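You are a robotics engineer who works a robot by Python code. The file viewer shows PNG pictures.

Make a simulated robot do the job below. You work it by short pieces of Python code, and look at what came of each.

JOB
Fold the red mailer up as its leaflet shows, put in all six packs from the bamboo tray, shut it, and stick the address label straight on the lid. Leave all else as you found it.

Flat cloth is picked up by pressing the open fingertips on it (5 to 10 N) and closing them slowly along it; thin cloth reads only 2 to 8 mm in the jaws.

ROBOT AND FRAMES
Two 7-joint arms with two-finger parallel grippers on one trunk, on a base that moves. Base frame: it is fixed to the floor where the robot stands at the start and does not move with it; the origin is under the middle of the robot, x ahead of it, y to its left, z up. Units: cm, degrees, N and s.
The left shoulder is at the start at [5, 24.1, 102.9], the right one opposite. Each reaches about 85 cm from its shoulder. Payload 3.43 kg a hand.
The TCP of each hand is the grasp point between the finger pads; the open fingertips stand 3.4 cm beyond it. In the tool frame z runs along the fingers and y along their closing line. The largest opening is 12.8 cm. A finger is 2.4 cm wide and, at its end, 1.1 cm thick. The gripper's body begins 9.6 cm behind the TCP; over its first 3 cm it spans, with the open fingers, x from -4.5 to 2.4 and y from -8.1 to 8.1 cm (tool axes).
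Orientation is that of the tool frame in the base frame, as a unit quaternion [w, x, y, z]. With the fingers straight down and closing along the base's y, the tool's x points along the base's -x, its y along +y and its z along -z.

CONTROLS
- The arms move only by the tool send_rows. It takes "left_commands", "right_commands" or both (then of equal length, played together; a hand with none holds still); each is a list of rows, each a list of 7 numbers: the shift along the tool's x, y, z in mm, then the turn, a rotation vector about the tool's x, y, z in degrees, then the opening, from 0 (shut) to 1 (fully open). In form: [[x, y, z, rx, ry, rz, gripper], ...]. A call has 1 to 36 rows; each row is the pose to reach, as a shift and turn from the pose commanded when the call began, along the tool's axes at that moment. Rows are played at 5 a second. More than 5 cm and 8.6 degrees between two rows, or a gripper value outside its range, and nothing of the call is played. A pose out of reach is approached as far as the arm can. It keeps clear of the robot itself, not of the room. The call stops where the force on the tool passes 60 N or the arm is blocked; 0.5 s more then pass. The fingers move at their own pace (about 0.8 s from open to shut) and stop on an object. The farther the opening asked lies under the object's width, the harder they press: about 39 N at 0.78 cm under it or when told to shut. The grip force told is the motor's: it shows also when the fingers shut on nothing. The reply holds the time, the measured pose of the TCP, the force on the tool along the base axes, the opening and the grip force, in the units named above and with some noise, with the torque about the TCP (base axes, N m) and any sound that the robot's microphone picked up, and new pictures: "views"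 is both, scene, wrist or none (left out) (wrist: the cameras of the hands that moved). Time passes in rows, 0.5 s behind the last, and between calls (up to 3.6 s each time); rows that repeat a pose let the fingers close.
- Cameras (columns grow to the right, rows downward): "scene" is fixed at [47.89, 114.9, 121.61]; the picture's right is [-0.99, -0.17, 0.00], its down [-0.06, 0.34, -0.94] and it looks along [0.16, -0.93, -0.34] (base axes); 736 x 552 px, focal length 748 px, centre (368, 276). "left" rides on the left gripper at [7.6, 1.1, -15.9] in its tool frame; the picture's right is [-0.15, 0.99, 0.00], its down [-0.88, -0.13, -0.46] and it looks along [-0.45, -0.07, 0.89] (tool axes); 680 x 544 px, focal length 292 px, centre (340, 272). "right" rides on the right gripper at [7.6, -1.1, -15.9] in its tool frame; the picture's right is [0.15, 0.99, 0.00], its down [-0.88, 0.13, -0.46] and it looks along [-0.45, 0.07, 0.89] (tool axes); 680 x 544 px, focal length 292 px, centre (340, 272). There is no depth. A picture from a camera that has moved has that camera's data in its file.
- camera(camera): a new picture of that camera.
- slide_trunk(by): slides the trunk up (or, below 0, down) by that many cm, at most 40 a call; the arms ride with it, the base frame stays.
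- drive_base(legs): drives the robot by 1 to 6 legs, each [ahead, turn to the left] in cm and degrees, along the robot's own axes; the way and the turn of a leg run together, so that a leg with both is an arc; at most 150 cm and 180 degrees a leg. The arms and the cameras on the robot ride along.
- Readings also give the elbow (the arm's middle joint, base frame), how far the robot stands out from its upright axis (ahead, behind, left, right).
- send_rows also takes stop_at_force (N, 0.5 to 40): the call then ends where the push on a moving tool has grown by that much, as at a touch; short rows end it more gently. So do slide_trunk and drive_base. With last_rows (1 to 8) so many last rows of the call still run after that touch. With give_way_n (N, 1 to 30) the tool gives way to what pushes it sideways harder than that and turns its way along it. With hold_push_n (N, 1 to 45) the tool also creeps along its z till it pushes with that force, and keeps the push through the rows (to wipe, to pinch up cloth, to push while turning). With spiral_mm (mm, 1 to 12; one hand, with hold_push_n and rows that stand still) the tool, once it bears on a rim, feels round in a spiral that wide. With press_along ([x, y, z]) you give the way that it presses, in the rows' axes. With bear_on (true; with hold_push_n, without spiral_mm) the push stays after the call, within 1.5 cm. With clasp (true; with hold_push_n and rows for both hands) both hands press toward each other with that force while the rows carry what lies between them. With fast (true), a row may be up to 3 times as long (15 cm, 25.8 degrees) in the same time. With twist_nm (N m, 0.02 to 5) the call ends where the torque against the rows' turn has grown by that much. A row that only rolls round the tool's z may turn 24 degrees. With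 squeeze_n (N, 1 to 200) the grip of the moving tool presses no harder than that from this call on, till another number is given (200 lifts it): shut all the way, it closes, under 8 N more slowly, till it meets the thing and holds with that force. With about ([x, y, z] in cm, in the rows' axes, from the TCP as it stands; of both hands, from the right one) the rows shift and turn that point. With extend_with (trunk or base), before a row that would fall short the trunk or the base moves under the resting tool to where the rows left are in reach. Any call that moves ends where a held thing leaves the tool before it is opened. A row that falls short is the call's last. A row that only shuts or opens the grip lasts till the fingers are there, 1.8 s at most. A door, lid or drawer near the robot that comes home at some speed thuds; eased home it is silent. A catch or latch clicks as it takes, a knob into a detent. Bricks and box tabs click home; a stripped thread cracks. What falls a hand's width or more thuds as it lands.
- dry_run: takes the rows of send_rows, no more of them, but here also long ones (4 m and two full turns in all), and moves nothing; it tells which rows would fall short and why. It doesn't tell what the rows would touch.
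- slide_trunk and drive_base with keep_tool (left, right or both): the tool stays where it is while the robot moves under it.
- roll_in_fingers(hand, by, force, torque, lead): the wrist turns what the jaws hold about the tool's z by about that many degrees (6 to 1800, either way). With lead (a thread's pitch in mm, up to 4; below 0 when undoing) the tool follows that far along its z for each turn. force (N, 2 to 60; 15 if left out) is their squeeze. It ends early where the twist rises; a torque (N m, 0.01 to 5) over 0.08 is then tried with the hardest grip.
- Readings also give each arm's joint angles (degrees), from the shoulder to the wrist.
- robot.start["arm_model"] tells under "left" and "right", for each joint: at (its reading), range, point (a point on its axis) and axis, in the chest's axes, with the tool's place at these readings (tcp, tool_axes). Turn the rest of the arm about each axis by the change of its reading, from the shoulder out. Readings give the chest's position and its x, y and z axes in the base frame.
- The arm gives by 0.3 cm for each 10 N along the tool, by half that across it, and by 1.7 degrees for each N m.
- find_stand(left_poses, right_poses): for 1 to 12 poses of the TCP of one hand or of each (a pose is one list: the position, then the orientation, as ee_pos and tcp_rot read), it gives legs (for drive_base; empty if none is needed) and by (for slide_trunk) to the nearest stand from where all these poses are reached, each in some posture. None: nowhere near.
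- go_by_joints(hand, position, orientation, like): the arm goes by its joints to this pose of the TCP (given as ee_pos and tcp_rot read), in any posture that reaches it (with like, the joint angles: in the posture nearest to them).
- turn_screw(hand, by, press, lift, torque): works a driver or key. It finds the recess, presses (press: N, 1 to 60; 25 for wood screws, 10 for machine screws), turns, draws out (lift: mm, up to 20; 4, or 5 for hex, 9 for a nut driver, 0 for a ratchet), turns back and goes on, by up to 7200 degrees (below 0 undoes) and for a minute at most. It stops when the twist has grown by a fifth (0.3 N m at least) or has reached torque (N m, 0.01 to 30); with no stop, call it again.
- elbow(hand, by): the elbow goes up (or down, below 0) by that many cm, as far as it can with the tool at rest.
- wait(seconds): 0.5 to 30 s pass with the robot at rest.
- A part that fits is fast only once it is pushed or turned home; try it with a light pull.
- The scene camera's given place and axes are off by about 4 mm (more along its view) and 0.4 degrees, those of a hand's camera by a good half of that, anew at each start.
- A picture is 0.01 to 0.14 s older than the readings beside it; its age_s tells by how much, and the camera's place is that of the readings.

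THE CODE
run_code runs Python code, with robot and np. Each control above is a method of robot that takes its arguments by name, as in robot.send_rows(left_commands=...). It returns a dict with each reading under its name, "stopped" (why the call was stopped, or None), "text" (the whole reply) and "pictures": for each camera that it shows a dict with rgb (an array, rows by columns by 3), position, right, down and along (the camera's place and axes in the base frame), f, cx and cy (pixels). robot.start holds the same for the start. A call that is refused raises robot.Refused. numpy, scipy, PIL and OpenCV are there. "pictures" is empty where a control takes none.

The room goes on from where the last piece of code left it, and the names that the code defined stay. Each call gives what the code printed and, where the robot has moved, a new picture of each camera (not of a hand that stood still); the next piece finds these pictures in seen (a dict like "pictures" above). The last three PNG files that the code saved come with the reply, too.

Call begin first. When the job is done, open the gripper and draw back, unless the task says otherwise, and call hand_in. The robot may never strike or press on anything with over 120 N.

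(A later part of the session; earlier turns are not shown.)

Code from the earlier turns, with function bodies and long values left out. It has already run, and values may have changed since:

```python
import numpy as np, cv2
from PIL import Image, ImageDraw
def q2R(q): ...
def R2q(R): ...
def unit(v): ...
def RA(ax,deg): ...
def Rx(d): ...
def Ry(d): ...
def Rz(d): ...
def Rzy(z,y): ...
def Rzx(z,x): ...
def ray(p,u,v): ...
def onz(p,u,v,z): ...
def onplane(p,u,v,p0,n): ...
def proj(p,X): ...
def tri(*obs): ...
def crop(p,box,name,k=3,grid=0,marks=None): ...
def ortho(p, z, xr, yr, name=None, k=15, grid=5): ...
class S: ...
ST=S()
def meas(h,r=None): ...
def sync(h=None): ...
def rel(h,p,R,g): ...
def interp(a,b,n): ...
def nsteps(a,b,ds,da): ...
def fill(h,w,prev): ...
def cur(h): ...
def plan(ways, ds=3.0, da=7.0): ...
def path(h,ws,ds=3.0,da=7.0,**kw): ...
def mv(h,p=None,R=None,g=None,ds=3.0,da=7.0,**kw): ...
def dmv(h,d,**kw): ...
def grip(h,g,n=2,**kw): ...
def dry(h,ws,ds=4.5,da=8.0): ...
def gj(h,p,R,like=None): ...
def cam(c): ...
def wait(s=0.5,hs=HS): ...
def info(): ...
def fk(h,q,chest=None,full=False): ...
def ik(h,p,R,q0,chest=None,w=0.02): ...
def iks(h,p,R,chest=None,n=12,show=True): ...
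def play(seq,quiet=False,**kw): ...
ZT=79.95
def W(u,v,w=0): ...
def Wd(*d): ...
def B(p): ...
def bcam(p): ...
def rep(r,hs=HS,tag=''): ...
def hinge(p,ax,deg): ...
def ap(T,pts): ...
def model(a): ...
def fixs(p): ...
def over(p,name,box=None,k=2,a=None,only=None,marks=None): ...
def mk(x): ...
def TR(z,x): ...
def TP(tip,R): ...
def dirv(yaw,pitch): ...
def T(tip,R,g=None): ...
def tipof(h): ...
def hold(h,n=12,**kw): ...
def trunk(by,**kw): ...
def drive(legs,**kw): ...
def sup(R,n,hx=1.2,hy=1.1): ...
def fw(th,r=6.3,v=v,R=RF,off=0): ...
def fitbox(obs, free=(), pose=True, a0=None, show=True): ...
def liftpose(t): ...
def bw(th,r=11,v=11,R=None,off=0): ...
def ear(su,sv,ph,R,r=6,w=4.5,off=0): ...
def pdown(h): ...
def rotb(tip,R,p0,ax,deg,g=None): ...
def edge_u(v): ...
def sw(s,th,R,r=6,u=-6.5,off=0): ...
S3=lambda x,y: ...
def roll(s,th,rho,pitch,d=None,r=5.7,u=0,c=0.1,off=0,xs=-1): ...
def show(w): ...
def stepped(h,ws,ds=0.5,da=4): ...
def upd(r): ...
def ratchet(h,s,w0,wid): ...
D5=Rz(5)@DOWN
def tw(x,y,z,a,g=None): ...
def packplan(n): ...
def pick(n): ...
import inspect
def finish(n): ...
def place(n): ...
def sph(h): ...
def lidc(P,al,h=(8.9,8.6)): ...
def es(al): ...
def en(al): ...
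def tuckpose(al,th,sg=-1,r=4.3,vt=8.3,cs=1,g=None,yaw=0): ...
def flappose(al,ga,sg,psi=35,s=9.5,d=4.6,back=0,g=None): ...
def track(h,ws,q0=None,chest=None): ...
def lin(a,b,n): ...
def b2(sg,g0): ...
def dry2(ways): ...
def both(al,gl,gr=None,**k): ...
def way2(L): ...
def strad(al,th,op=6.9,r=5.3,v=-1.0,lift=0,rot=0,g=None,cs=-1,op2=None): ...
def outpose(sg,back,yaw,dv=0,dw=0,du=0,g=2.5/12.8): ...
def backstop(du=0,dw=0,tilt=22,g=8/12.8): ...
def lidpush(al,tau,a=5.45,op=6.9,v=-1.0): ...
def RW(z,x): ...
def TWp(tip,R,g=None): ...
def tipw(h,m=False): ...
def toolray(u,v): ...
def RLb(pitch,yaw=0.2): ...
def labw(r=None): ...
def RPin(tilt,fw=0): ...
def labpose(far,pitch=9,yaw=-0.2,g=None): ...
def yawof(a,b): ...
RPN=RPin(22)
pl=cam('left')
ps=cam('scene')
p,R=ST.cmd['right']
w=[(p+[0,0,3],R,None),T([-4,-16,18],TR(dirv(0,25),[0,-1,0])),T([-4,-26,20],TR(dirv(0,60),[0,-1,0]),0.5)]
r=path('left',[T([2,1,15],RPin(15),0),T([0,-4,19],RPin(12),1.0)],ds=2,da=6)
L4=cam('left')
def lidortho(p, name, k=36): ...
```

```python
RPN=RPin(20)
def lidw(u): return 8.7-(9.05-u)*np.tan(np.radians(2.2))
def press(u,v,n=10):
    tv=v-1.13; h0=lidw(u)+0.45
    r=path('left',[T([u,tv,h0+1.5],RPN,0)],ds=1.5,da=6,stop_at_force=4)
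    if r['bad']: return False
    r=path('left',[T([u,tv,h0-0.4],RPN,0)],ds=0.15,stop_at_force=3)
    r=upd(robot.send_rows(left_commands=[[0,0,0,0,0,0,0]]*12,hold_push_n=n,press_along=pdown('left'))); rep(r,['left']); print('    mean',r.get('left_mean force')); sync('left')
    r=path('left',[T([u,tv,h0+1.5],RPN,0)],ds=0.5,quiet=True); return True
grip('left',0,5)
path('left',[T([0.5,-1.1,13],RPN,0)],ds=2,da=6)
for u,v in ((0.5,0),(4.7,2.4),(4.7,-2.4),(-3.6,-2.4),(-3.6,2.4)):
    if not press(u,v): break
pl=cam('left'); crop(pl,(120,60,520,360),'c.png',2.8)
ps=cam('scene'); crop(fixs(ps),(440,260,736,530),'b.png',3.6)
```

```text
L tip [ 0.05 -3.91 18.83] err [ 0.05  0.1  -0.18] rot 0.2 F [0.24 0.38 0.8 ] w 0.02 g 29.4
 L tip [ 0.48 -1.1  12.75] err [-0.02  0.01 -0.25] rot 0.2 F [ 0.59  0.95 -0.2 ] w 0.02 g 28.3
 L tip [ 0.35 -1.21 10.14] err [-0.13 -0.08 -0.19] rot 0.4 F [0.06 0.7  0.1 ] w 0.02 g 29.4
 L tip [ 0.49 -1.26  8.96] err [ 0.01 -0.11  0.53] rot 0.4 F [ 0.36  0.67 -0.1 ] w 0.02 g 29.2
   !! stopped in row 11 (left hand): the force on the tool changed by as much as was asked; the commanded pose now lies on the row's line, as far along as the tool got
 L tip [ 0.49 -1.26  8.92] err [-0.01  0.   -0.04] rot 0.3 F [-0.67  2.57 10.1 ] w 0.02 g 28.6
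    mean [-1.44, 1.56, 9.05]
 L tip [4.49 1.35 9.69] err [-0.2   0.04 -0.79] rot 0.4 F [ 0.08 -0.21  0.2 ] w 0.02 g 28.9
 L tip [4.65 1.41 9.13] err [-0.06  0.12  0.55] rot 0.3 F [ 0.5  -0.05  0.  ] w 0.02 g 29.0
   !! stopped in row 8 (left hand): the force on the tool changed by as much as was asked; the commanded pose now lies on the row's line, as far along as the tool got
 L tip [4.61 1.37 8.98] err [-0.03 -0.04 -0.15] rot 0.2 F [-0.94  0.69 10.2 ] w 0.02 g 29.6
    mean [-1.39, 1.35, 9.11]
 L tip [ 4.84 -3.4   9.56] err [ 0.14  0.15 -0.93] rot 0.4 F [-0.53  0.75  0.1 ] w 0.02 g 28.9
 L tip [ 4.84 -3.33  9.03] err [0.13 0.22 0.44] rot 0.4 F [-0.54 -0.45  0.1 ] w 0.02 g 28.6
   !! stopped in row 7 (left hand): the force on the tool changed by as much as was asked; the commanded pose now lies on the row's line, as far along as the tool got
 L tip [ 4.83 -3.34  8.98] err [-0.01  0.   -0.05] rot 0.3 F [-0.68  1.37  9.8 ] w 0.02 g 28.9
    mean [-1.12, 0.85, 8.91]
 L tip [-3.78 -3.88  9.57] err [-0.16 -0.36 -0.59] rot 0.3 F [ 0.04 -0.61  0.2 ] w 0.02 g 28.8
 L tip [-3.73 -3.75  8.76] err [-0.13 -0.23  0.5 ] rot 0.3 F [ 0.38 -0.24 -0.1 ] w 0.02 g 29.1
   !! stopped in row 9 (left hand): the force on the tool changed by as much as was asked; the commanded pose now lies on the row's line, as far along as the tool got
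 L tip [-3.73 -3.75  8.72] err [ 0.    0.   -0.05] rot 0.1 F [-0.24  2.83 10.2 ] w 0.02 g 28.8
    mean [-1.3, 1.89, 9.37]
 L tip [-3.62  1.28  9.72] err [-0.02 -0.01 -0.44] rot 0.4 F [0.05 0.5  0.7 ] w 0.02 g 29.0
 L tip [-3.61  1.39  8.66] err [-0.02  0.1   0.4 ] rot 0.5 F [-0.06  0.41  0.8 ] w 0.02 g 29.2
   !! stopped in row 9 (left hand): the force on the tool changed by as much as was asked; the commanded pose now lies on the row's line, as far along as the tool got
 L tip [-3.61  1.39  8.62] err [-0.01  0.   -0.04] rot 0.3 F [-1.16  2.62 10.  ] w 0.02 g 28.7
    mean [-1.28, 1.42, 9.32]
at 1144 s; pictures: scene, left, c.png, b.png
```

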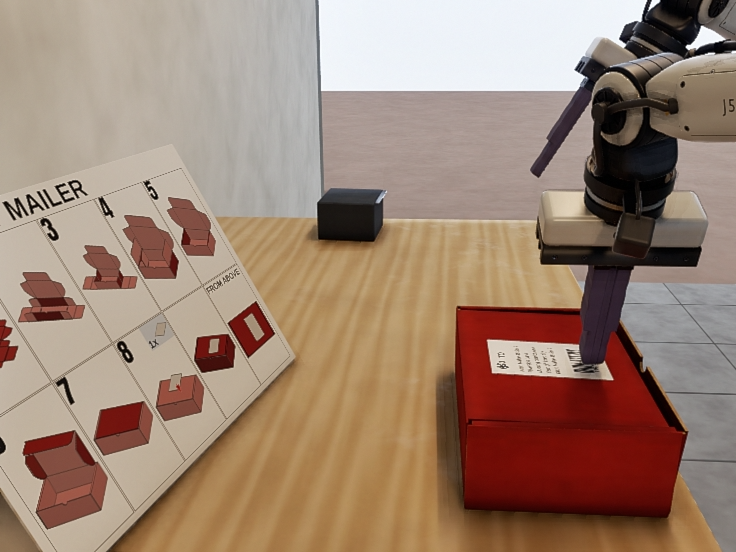

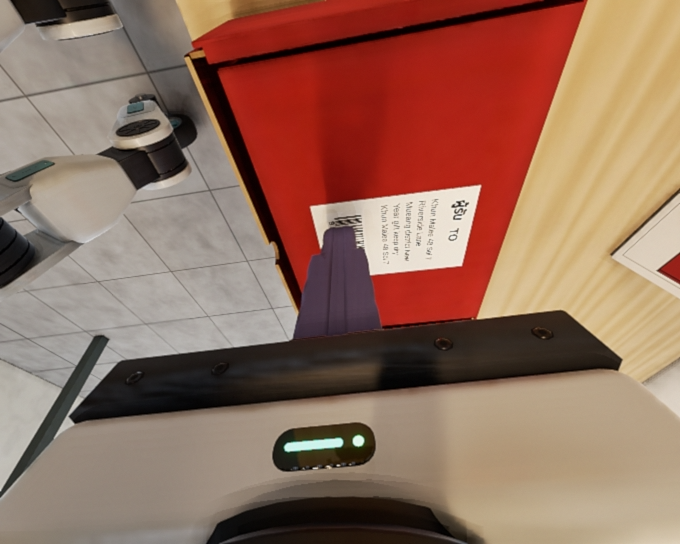

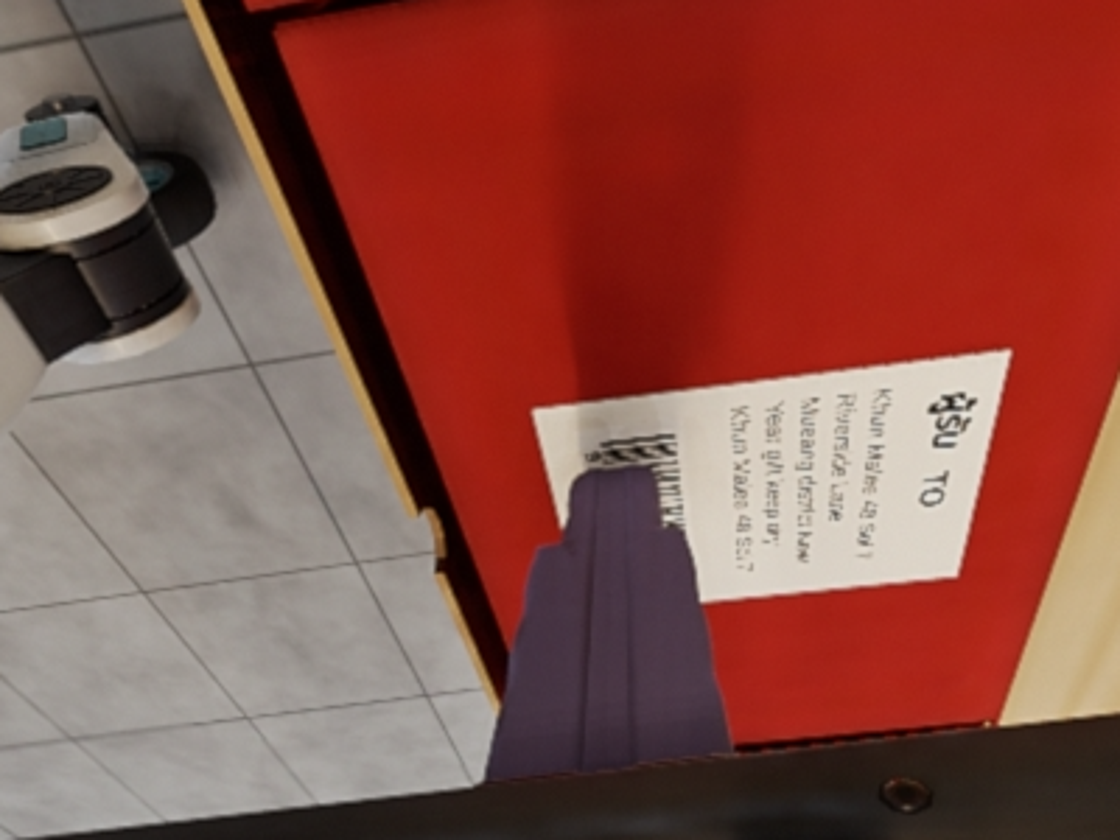

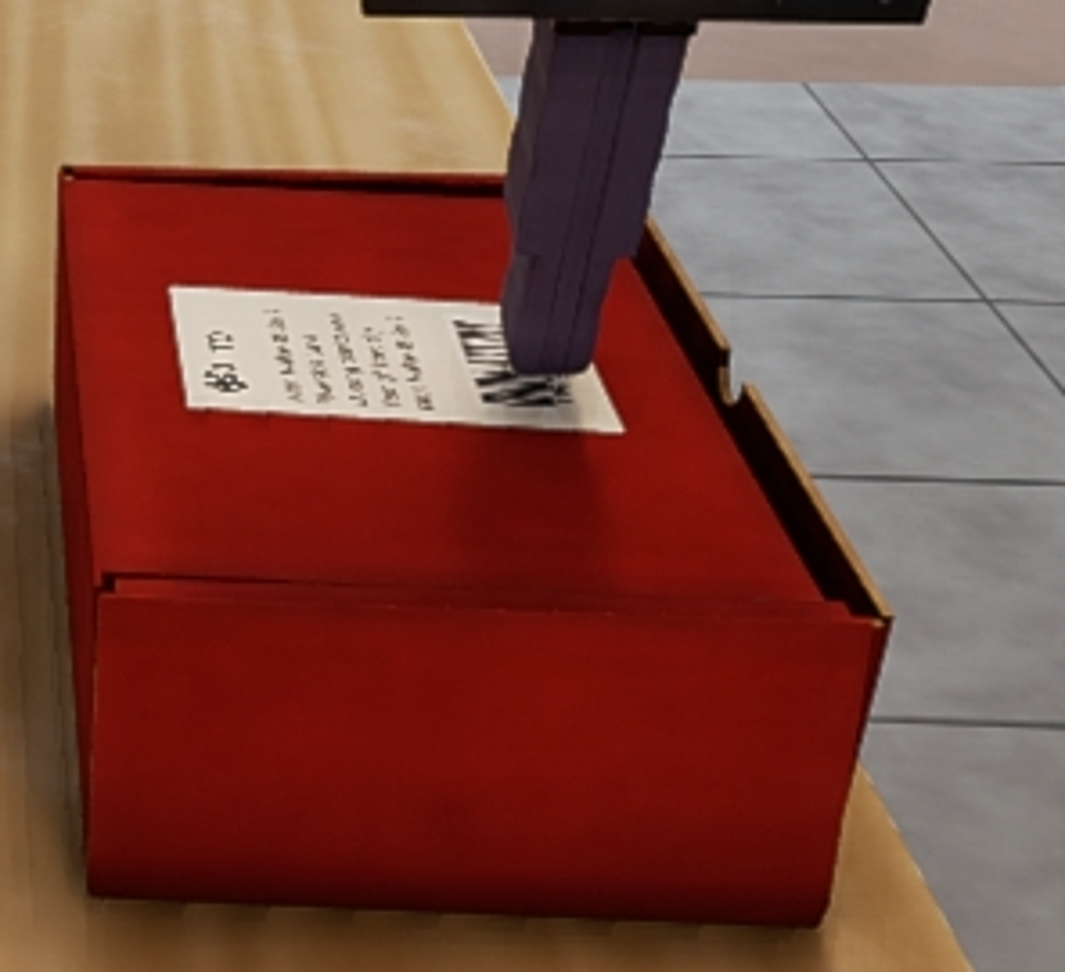

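```python
h0=lidw(0)+0.45
r=path('left',[T([0,-1.13,h0+1.8],RPN,0)],ds=1.0)
r=path('left',[T([0,-1.13,h0-0.4],RPN,0)],ds=0.15,stop_at_force=2.5)
sA=cam('scene')
d=ST.cmd['left'][1].T@Wd(1,0,0)
rows=[[0,0,0,0,0,0,0]]*5+[[float(x) for x in d*k]+[0,0,0,0] for k in np.linspace(0.7,7,10)]+[[float(x) for x in d*7]+[0,0,0,0]]*3
r=upd(robot.send_rows(left_commands=rows,hold_push_n=3.5,press_along=pdown('left'))); rep(r,['left']); print(r.get('left_mean force')); sync('left')
sB=cam('scene')
r=dmv('left',[0,0,3],ds=0.6)
def edges(p):
    im=p['rgb'].astype(float); g=im[...,1]
    row=g[366:371].mean(0); out=[]
    for a,b in ((480,500),(598,625)):
        dd=np.abs(np.diff(row[a:b])); out.append(a+(dd**2*np.arange(len(dd))).sum()/(dd**2).sum())
    row=g[470:490].mean(0)
    for a,b in ((455,475),(668,690)):
        dd=np.abs(np.diff(row[a:b])); out.append(a+(dd**2*np.arange(len(dd))).sum()/(dd**2).sum())
    return np.round(out,1)
print(edges(sA),edges(sB))
a=Image.fromarray(sA['rgb']).crop((440,290,700,440)).resize((1040,600),Image.BICUBIC); b=Image.fromarray(sB['rgb']).crop((440,290,700,440)).resize((1040,600),Image.BICUBIC)
im=Image.new('RGB',(1040,1200)); im.paste(a,(0,0)); im.paste(b,(0,600)); im.save('a.png')
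```

```text
L tip [-0.01 -1.21 10.15] err [ 0.03 -0.09 -0.45] rot 0.6 F [-1.1  0.1  0.1] w 0.02 g 28.3
 L tip [-0.08 -1.07  8.85] err [-0.06  0.03  0.45] rot 0.6 F [-0.11 -0.09 -0.1 ] w 0.02 g 28.9
   !! stopped in row 11 (left hand): the force on the tool changed by as much as was asked; the commanded pose now lies on the row's line, as far along as the tool got
 L tip [ 0.75 -1.04  9.01] err [0.83 0.11 0.16] rot 0.1 F [-0.27  0.33  2.1 ] w 0.02 g 29.1
[-2.2, 0.55, 3.77]
 L tip [ 0.79 -1.2  11.75] err [ 0.05 -0.16 -0.26] rot 0.1 F [ 0.63  0.34 -0.6 ] w 0.02 g 29.1
[490.7 607.4 461.7 675.2] [490.5 607.3 461.6 675.3]
at 1153 s; pictures: scene, left, a.png
```

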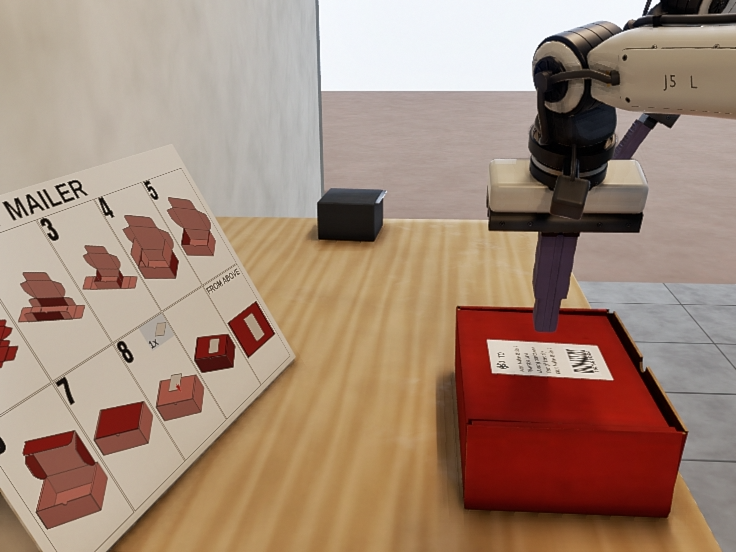

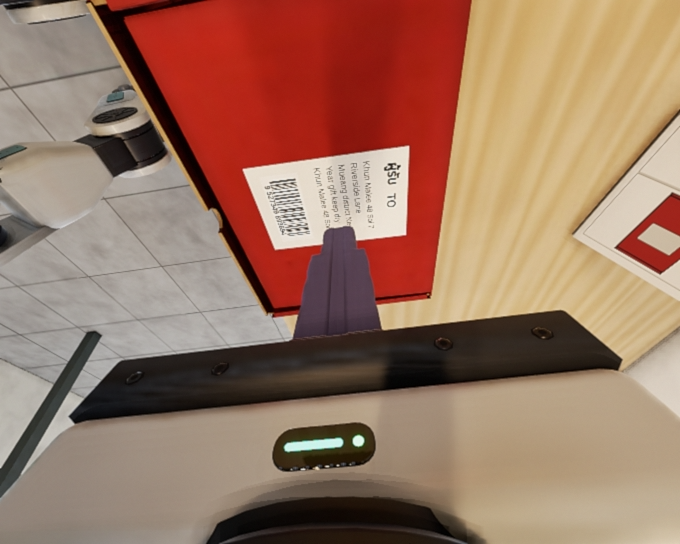

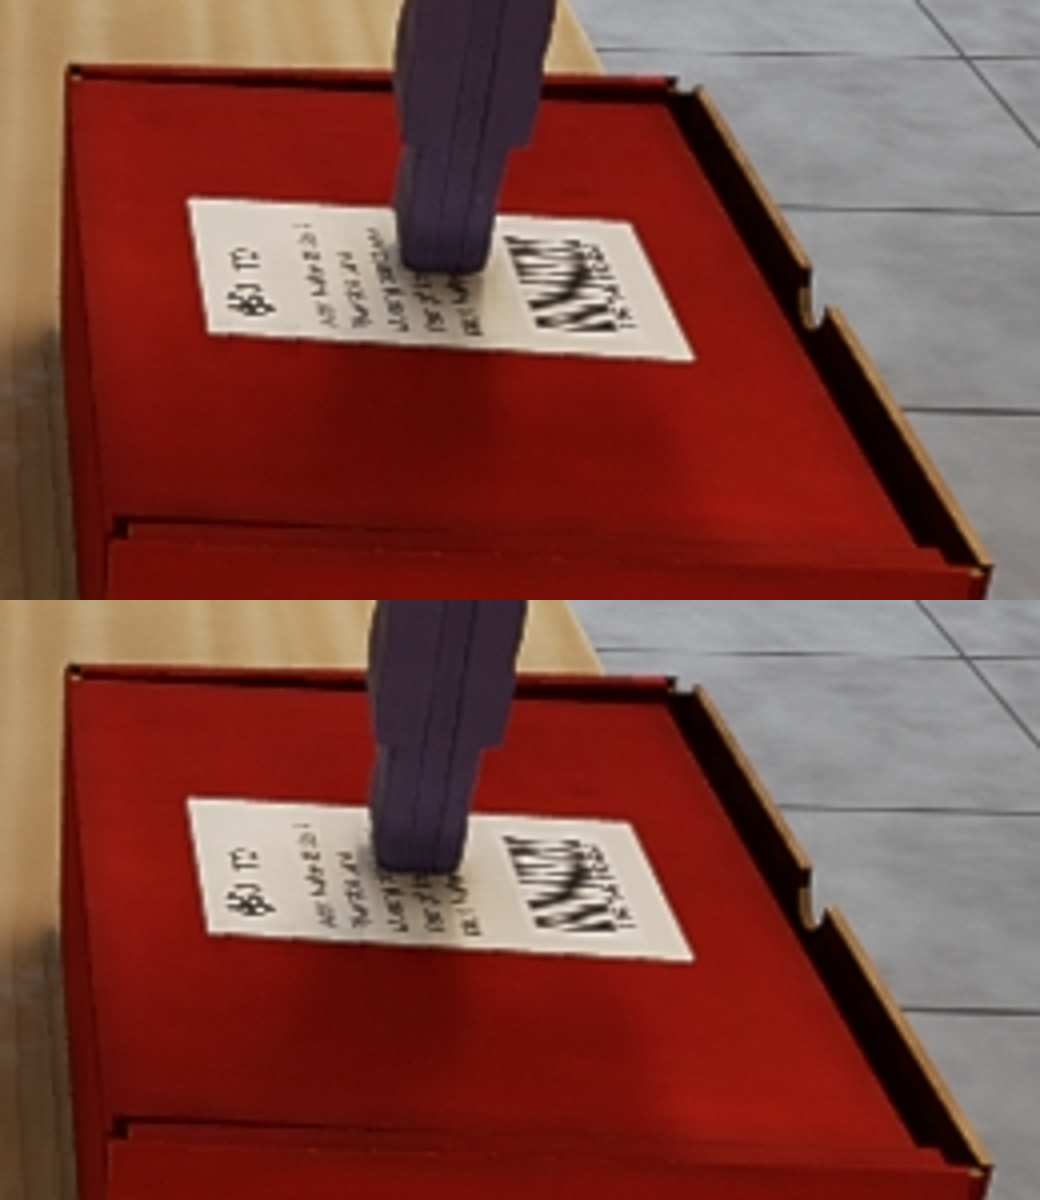

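```python
r=path('left',[T([0,3,19],RPin(8),1.0)],ds=2,da=6)
L5=cam('left'); lidortho(L5,'a.png')
wl=[T([-4,18,26],TR([0,-0.1,-1],[-0.6,1,0]),1.0),T([-12,32,30],D5,1.0)]
wr=[T([-8,-26,26],TR([0,0,-1],[-0.6,-1,0]),1.0),T([-14,-26,30],D5,1.0)]
dry('left',wl); dry('right',wr)
r=play(plan({'left':wl,'right':wr},ds=3,da=8)); wait(30)
ps=cam('scene'); s0=robot.start['pictures']['scene']
im=Image.new('RGB',(1472,552)); im.paste(Image.fromarray(s0['rgb']),(0,0)); im.paste(Image.fromarray(ps['rgb']),(736,0)); im.save('b.png')
pl=cam('left'); ortho(pl,ZT+1.0,(22,70),(28,108),'c.png',k=14,grid=5)
print(edges(ps))
```

```text
L tip [-0.09  2.86 18.72] err [-0.09 -0.12 -0.29] rot 0.6 F [-0.27 -0.78 -0.1 ] w 12.74 g 0.1
every row is in reach
every row is in reach
 L tip [-12.1   32.05  29.54] err [-0.1   0.04 -0.46] rot 0.3 F [ 0.5  -0.05  0.6 ] w 12.74 g 0.1
 R tip [-14.12 -25.9   29.85] err [-0.15  0.1  -0.15] rot 0.5 F [-0.25  0.53  0.6 ] w 12.81 g 0.0
 L tip [-12.1   32.02  29.52] err [-0.09  0.01 -0.48] rot 0.2 F [ 0.03 -0.71  0.8 ] w 12.74 g 0.0
 R tip [-14.09 -25.93  29.82] err [-0.12  0.08 -0.18] rot 0.5 F [ 0.41 -1.04  1.1 ] w 12.81 g 0.1
[490.4 607.2 461.6 675.2]
at 1187 s; pictures: scene, right, left, a.png, b.png, c.png
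```

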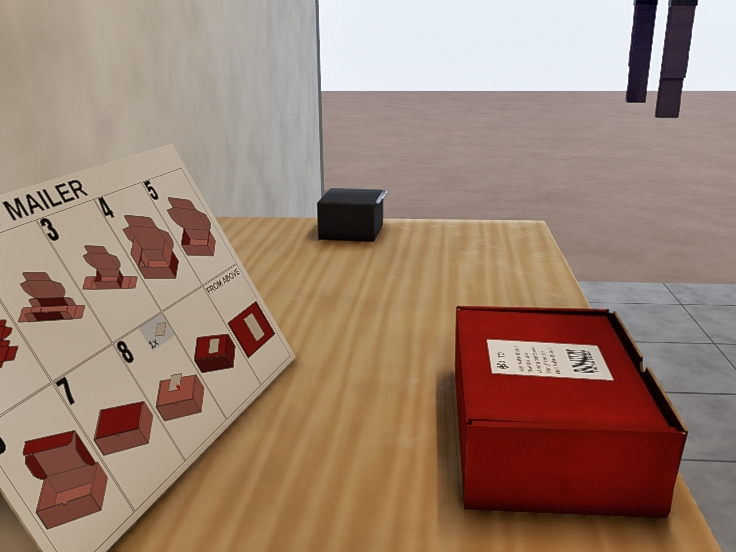

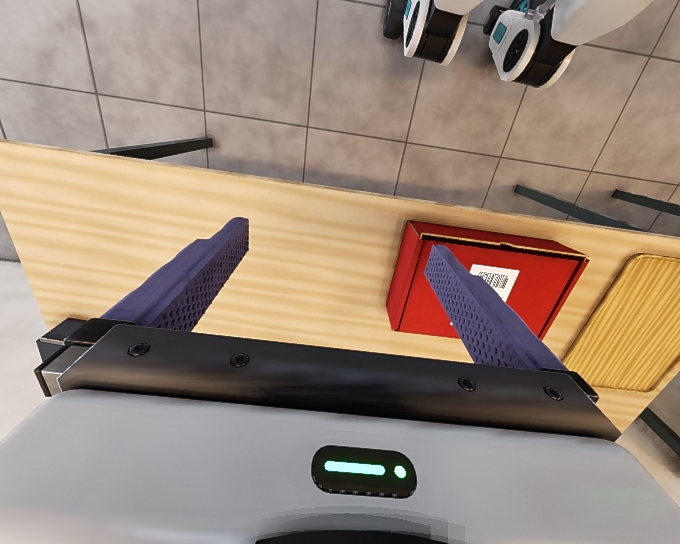

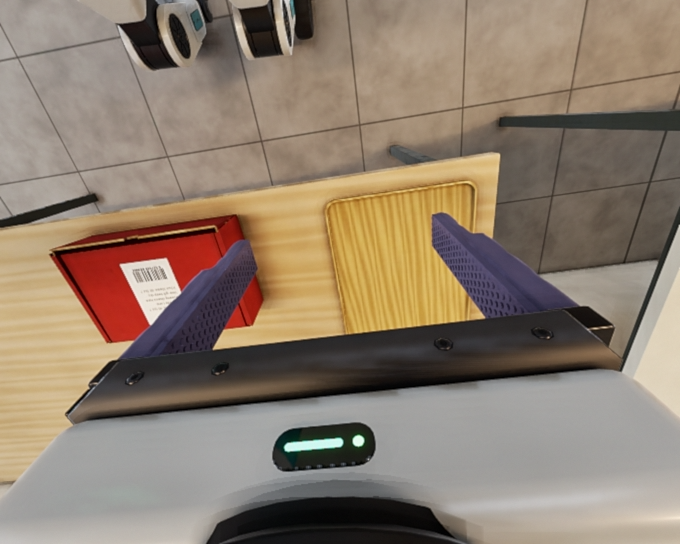

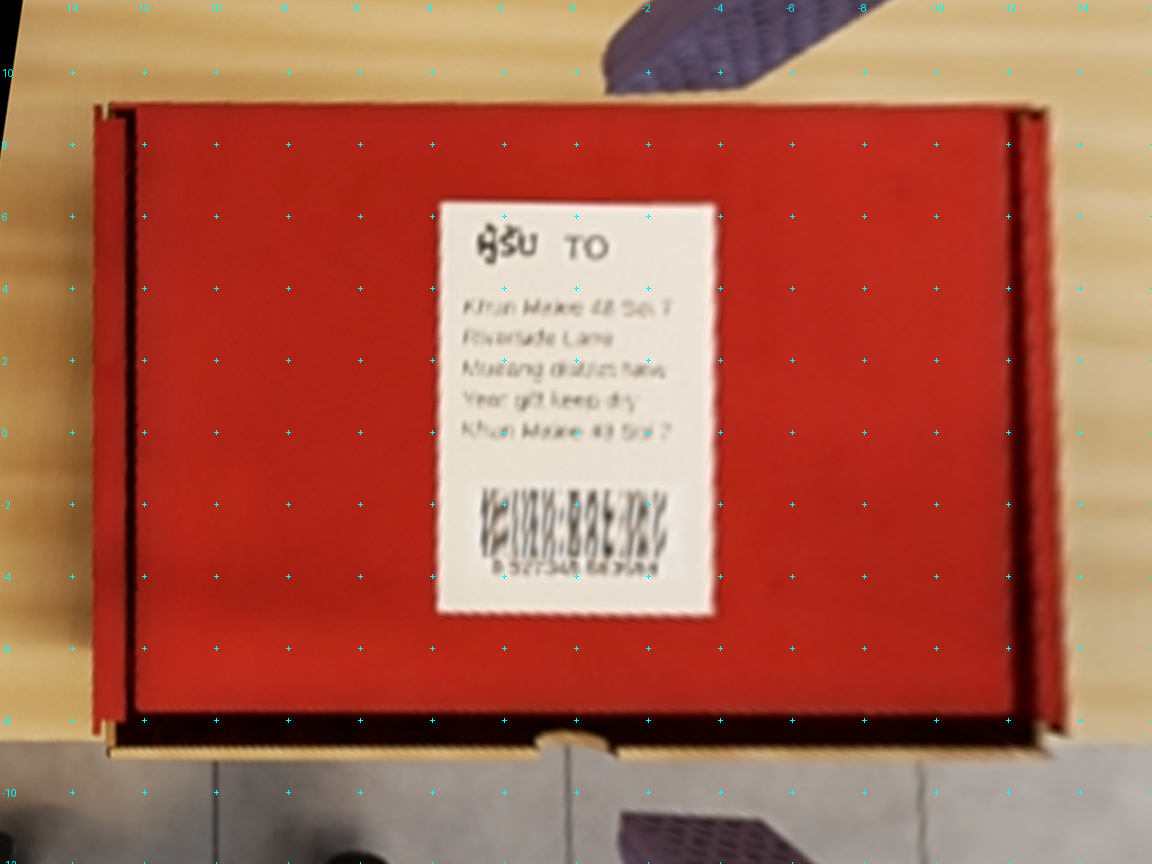

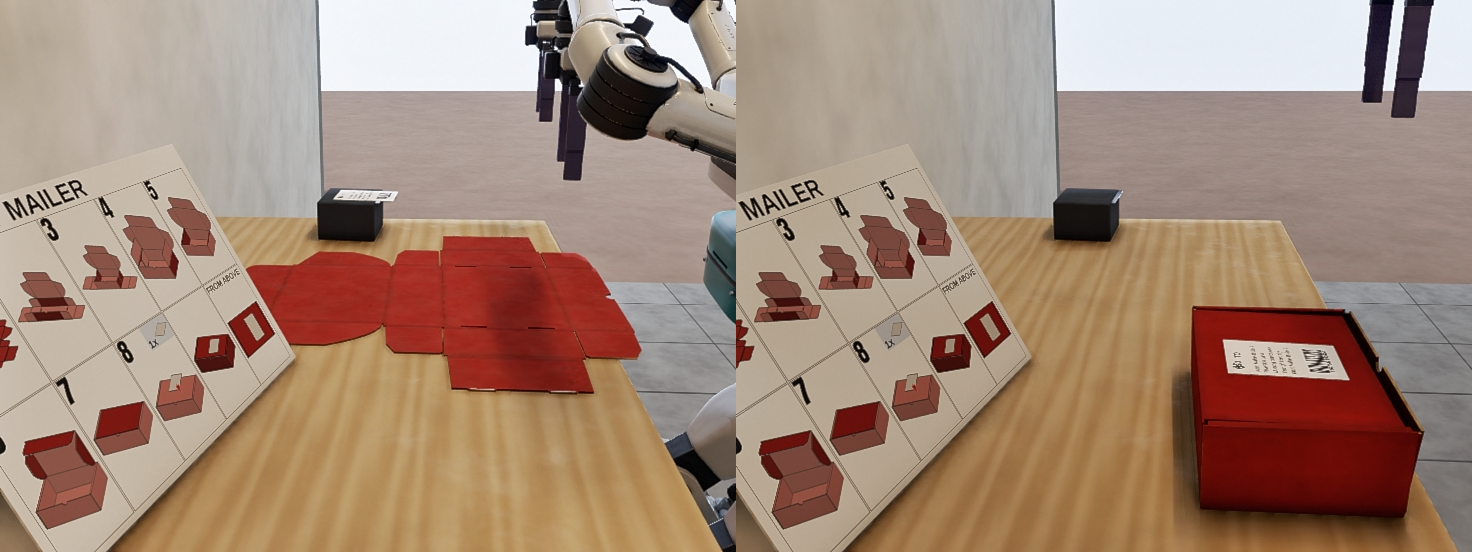

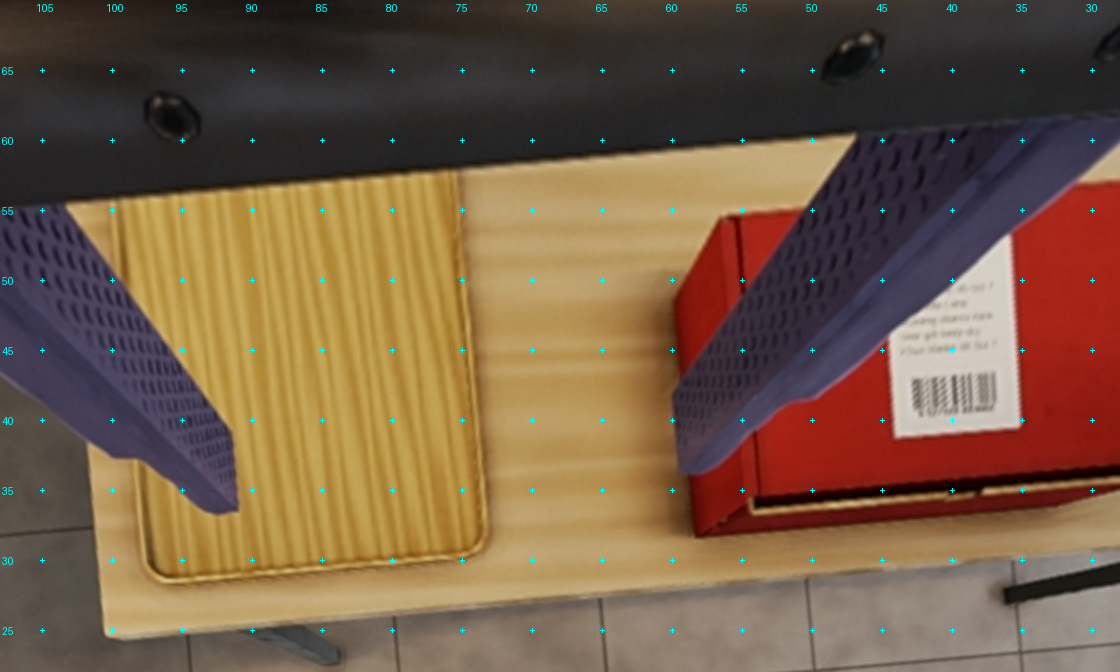

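Request:
hand_in()

```text
Handed in.
```

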